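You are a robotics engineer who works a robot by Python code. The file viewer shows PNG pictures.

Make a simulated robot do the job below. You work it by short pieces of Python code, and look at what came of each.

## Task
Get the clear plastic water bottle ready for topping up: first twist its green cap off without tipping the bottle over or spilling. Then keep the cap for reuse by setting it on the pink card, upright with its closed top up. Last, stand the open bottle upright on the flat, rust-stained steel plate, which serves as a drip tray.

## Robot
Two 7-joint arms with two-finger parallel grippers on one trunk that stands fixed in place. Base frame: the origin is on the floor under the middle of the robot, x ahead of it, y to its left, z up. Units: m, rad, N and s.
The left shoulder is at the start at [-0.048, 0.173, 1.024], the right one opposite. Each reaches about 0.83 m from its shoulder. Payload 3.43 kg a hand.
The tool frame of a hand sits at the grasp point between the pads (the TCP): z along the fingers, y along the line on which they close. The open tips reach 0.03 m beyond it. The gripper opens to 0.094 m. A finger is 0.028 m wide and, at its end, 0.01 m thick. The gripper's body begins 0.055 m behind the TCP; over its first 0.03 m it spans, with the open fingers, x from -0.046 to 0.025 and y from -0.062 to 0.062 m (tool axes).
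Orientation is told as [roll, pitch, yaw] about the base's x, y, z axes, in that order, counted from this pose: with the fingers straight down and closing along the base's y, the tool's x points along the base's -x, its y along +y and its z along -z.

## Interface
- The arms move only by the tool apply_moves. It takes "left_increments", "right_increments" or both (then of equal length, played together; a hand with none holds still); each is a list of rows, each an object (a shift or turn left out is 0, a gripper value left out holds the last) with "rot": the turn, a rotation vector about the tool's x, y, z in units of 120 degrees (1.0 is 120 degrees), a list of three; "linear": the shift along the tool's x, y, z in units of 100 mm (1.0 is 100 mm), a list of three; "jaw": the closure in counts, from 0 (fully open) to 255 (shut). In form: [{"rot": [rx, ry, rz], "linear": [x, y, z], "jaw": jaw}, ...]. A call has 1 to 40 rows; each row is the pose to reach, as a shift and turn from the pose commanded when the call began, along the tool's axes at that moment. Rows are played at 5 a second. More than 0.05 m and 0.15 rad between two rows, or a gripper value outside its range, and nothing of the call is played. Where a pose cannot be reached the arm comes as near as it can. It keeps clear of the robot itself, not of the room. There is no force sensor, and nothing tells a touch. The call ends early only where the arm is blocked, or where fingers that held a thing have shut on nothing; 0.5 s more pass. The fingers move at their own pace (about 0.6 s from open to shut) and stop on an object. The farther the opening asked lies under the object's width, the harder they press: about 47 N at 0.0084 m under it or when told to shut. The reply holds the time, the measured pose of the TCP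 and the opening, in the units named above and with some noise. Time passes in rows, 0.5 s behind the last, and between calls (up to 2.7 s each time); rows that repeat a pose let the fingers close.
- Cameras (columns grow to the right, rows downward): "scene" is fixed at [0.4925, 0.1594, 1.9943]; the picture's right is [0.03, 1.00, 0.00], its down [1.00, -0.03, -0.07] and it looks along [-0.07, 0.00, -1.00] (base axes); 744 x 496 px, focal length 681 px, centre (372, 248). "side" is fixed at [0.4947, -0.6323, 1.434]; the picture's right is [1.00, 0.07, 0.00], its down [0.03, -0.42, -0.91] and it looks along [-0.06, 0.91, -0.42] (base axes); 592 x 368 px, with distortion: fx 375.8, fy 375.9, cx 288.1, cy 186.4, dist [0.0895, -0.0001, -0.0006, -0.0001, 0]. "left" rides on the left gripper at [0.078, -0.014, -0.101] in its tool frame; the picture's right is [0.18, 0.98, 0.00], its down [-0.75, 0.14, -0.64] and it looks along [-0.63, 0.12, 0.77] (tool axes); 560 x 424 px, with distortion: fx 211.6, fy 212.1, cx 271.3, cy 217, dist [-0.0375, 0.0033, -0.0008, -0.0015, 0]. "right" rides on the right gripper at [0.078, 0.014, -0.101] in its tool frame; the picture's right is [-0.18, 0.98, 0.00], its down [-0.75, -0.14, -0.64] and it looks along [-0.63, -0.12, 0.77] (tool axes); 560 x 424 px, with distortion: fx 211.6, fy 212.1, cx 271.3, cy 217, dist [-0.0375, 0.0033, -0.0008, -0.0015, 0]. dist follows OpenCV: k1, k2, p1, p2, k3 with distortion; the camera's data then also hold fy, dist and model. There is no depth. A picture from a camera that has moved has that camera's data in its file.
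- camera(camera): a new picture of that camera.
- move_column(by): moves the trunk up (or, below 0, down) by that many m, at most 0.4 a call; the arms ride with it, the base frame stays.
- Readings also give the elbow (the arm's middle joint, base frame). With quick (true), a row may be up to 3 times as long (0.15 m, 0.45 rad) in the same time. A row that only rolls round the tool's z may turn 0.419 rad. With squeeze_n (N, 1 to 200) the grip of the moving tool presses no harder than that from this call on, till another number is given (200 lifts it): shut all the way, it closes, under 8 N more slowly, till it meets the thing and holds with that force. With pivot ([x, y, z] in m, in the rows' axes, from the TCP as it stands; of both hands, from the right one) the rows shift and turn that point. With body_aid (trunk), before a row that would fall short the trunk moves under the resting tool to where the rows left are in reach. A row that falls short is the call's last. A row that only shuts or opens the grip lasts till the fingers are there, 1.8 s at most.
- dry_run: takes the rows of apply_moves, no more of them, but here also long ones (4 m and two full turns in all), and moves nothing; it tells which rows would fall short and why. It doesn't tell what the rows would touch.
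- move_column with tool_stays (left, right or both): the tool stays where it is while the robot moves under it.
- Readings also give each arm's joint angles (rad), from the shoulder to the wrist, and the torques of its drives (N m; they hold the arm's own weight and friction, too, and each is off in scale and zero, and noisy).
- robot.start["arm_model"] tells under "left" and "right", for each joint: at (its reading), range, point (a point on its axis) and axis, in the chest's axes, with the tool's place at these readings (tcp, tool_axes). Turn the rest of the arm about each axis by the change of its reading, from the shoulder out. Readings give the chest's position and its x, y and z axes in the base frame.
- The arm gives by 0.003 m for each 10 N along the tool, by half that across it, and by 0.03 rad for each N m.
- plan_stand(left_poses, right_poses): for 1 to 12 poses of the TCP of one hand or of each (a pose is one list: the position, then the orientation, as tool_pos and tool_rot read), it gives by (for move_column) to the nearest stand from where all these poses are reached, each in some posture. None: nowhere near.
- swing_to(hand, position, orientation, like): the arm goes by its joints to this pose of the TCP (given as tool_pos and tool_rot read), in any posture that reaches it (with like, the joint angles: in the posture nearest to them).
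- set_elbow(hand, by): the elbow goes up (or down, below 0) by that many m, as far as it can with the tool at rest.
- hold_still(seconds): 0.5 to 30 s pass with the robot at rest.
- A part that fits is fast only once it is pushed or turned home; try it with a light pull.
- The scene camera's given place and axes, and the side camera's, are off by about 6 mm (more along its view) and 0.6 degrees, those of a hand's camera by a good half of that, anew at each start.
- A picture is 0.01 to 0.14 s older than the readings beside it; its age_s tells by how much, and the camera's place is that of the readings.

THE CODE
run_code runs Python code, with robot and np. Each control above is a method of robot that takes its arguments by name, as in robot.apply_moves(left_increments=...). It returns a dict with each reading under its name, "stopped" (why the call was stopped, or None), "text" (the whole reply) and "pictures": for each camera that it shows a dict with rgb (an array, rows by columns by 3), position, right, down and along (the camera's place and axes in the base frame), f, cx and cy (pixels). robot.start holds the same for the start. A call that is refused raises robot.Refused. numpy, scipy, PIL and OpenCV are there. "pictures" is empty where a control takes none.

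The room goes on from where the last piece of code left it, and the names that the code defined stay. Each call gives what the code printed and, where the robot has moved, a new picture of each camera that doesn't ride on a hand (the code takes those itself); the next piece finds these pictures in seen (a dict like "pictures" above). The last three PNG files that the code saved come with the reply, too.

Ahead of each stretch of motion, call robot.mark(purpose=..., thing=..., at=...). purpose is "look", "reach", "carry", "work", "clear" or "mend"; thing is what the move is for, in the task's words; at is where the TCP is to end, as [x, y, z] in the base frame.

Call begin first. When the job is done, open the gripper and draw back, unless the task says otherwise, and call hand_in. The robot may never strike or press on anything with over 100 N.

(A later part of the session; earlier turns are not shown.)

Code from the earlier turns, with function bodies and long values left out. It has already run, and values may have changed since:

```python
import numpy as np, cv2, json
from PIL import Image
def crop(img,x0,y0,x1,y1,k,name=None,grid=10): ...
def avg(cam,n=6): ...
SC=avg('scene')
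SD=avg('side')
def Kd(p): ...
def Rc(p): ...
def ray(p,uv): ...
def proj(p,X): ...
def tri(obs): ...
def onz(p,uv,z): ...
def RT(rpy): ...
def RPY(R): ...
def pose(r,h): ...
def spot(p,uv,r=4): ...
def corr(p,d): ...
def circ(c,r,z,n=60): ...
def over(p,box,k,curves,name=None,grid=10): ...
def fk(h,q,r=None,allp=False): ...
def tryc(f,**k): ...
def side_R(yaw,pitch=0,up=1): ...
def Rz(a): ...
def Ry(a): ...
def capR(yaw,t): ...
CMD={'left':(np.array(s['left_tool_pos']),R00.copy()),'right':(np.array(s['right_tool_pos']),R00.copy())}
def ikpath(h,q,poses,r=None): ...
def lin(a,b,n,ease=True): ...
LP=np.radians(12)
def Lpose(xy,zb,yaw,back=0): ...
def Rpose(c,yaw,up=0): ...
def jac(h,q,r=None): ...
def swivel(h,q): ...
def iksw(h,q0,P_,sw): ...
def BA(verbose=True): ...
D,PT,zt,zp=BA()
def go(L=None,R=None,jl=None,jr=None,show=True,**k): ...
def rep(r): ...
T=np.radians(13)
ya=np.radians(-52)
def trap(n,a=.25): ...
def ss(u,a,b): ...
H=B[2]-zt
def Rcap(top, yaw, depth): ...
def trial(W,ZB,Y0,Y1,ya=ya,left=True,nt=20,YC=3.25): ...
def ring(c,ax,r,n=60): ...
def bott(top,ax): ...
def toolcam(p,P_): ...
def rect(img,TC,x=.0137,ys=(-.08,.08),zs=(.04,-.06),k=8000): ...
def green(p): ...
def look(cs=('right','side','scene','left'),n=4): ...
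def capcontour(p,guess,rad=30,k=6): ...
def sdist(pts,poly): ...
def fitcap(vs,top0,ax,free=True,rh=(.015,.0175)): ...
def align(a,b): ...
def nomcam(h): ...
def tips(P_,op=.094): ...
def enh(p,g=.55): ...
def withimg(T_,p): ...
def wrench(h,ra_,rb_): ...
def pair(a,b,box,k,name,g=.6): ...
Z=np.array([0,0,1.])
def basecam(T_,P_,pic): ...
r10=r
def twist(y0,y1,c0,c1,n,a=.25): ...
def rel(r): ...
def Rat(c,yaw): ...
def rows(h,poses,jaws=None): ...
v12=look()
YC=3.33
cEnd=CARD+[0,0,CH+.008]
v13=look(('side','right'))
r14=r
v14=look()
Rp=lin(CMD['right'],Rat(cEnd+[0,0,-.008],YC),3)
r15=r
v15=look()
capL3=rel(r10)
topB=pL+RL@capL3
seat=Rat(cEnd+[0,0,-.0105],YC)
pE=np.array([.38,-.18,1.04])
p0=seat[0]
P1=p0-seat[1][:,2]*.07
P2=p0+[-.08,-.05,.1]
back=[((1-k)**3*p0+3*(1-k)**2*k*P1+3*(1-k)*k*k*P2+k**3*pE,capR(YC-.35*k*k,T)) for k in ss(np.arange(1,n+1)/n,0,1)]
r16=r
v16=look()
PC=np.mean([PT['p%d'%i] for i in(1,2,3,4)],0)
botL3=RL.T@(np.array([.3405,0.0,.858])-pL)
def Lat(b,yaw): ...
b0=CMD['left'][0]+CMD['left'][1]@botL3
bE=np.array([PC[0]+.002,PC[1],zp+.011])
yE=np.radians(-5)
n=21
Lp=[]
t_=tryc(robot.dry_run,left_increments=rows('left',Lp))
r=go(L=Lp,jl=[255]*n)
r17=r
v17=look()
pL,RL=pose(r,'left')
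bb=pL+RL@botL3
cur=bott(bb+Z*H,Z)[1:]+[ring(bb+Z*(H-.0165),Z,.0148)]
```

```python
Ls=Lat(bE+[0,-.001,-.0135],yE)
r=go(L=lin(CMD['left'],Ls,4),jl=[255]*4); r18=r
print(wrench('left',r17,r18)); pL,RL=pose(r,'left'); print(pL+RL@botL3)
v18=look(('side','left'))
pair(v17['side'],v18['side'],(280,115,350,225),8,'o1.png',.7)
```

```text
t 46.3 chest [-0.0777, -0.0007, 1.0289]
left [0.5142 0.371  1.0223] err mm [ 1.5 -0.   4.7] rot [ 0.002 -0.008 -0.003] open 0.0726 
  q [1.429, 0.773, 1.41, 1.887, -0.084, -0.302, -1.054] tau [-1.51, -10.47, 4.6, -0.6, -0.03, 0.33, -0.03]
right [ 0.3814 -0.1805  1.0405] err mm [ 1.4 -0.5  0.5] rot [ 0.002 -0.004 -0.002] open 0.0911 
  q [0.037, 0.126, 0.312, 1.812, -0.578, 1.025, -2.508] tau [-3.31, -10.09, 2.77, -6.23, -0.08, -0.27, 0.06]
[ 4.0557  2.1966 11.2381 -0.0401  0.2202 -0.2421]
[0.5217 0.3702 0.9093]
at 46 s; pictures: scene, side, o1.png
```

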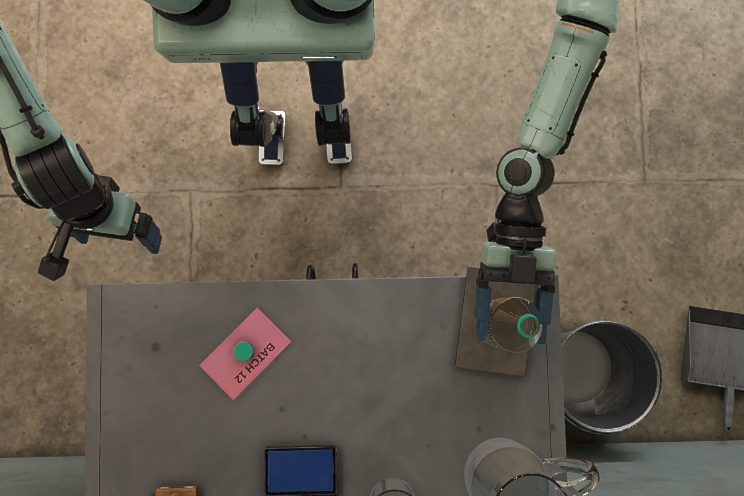

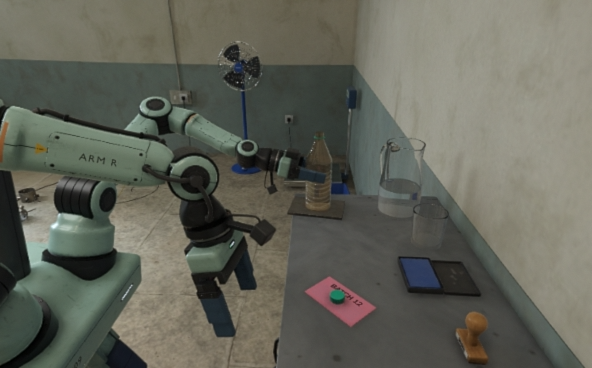

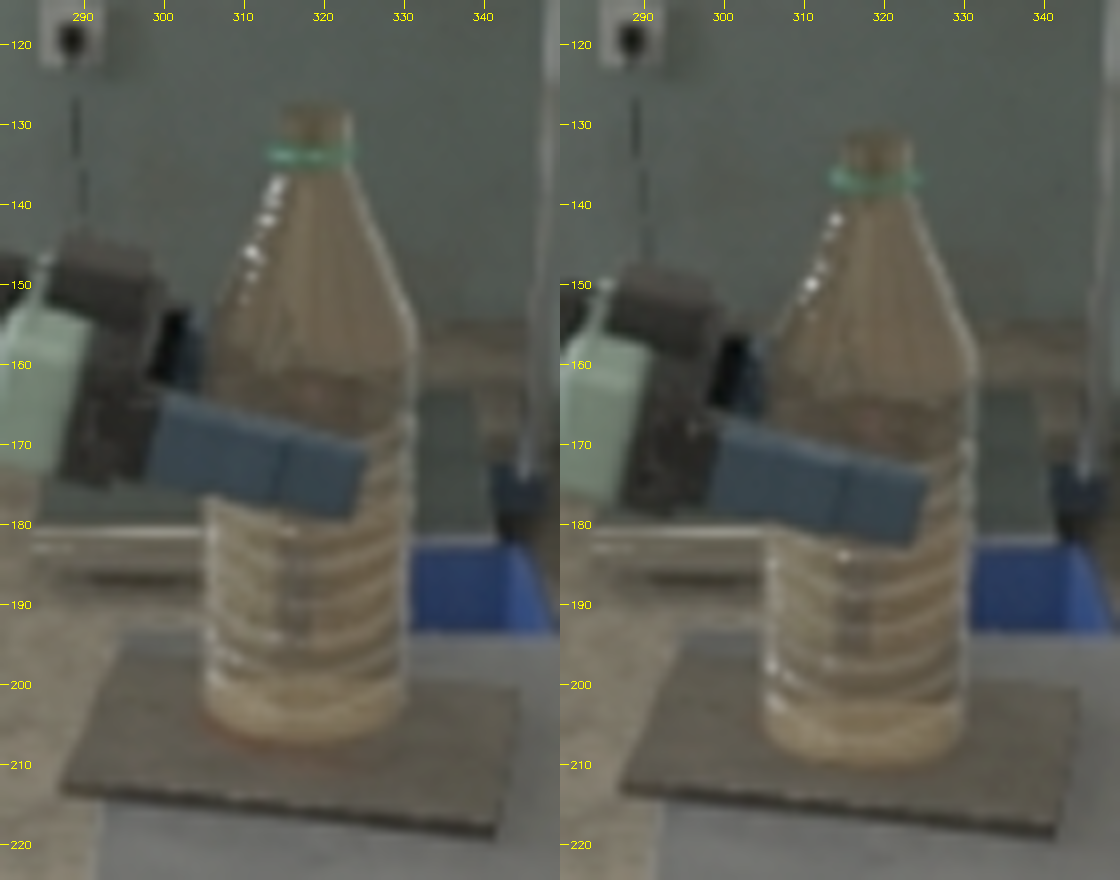

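```python
Lr=(Ls[0]+[.0005,0,.0025],Ls[1]); Lo=(Lr[0]-Ls[1][:,2]*.15+[0,0,.01],Ls[1])
t_=tryc(robot.dry_run,left_increments=rows('left',[Lr]+lin(Lr,Lo,8))); print(t_); assert t_.startswith('every')
robot.mark(purpose='clear',thing='open bottle',at=Lo[0].tolist())
r=go(L=[Lr,Lr,Lr],jl=[75,45,0])
assert r['left_opening']>.09
r=go(L=lin(Lr,Lo,8),jl=[0]*8); r19=r
v19=look(); bb=np.array([.5205,.3705,zp+.001])
cur=bott(bb+Z*H,Z)[1:3]+[ring(bb+Z*(H-.0165),Z,.0148)]
Image.fromarray(np.hstack([over(enh(v19['side'],.7),(275,105,355,230),7,cur),over(v19['scene'],(445,260,560,385),7,cur)])).save('o1.png')
Image.fromarray(v19['left']['rgb'][::-1,::-1]).resize((1120,848),Image.LANCZOS).save('o2.png')
df=lambda a,b:np.clip(np.abs(a['rgb'].astype(int)-b['rgb'])*4,0,255).astype(np.uint8)
Image.fromarray(np.vstack([df(SC,v19['scene']),np.pad(df(SD,v19['side']),((0,0),(0,152),(0,0)))])).save('o3.png')
```

```text
every row is in reach
t 47.4 chest [-0.0775, -0.0005, 1.0287]
left [0.5115 0.3707 1.0214] err mm [-1.7 -0.3  1.3] rot [ 0.001 -0.001 -0.002] open 0.0937 
  q [1.426, 0.77, 1.403, 1.887, -0.08, -0.302, -1.052] tau [-1.88, -12.56, 8.17, -2.82, -0.3, -0.57, 0.01]
right [ 0.3821 -0.1806  1.0403] err mm [ 2.1 -0.6  0.3] rot [ 0.002 -0.004 -0.002] open 0.0911 
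  q [0.037, 0.126, 0.312, 1.81, -0.576, 1.026, -2.51] tau [-3.34, -10.22, 2.7, -6.4, -0.07, -0.23, 0.05]
t 49.5 chest [-0.0776, -0.0005, 1.0287]
left [0.367 0.384 1.061] err mm [-0.   0.2 -0.3] rot [ 0.001 -0.001 -0.002] open 0.0937 
  q [2.129, 0.792, 1.913, 2.283, -0.136, -0.209, -0.974] tau [0.71, -6.97, 7.42, -2.68, -0.15, -0.53, 0.05]
right [ 0.382  -0.1805  1.0403] err mm [ 2.  -0.5  0.3] rot [ 0.002 -0.004 -0.002] open 0.0911 
  q [0.037, 0.126, 0.312, 1.81, -0.576, 1.026, -2.51] tau [-3.57, -10.16, 2.67, -6.44, -0.09, -0.22, 0.09]
at 49 s; pictures: scene, side, o1.png, o2.png, o3.png
```

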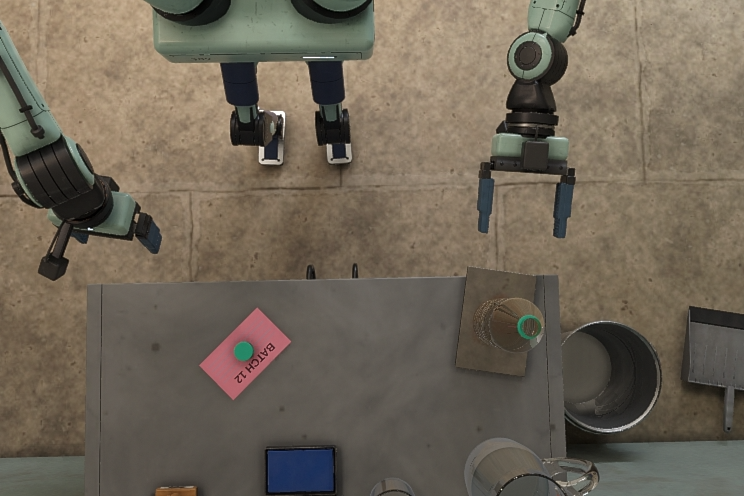

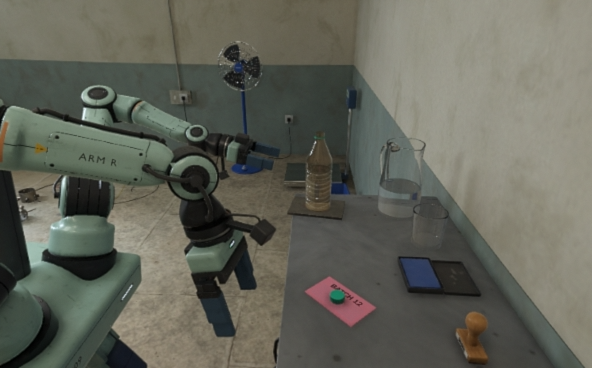

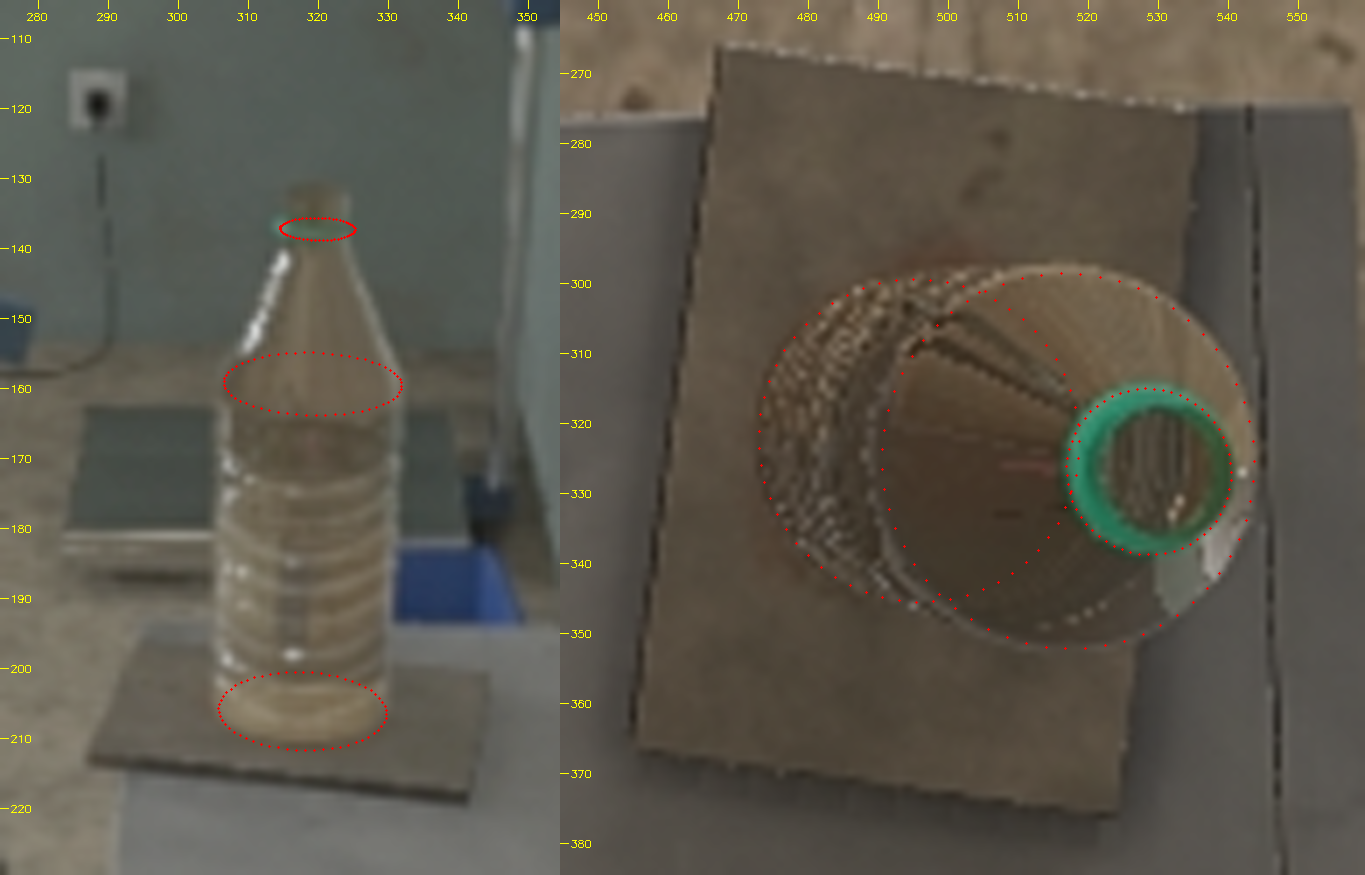

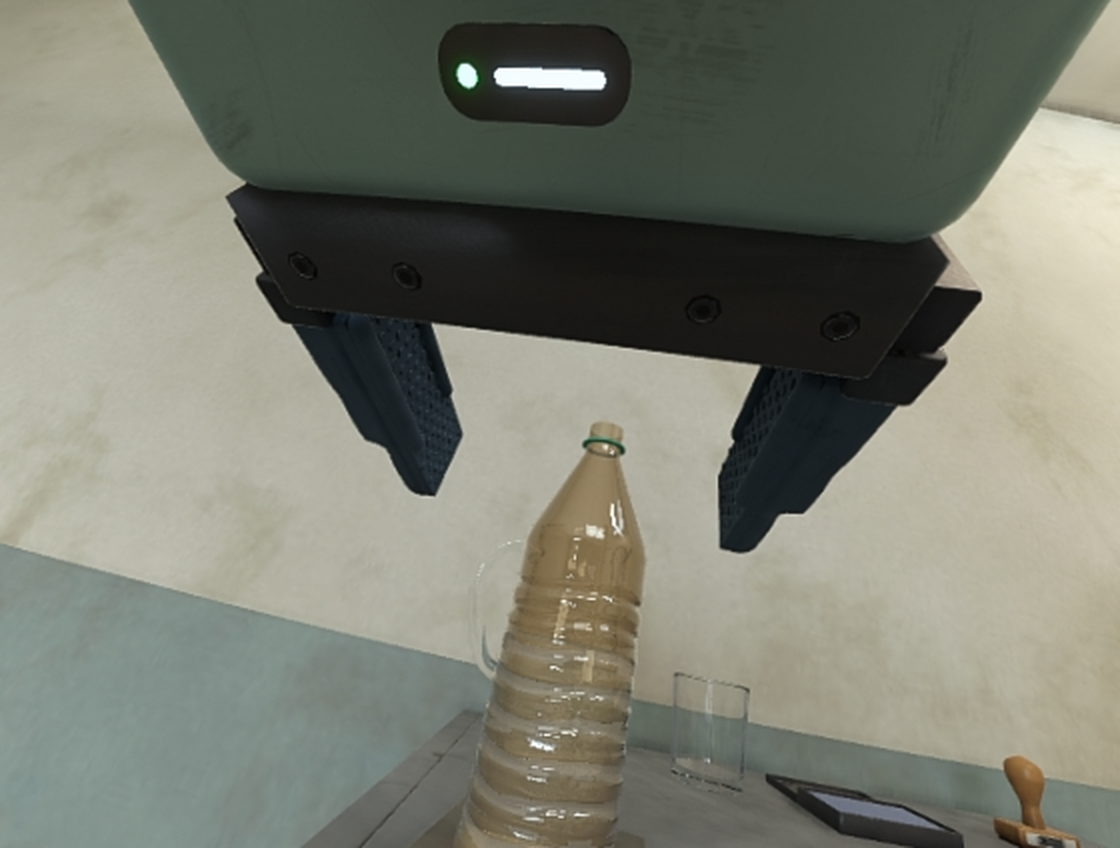

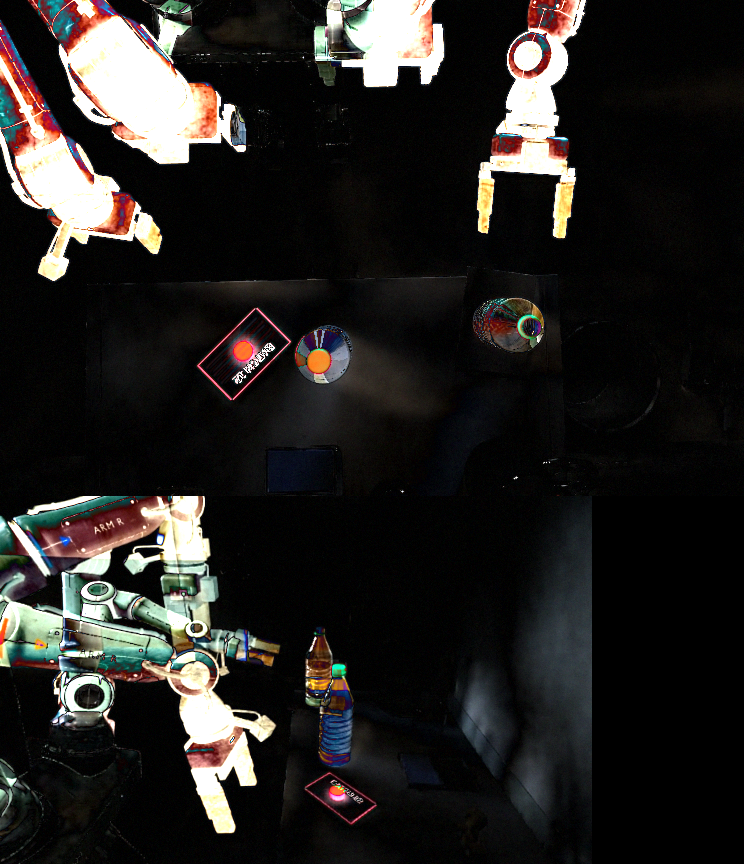

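Request:
hand_in()

```text
Handed in.
```

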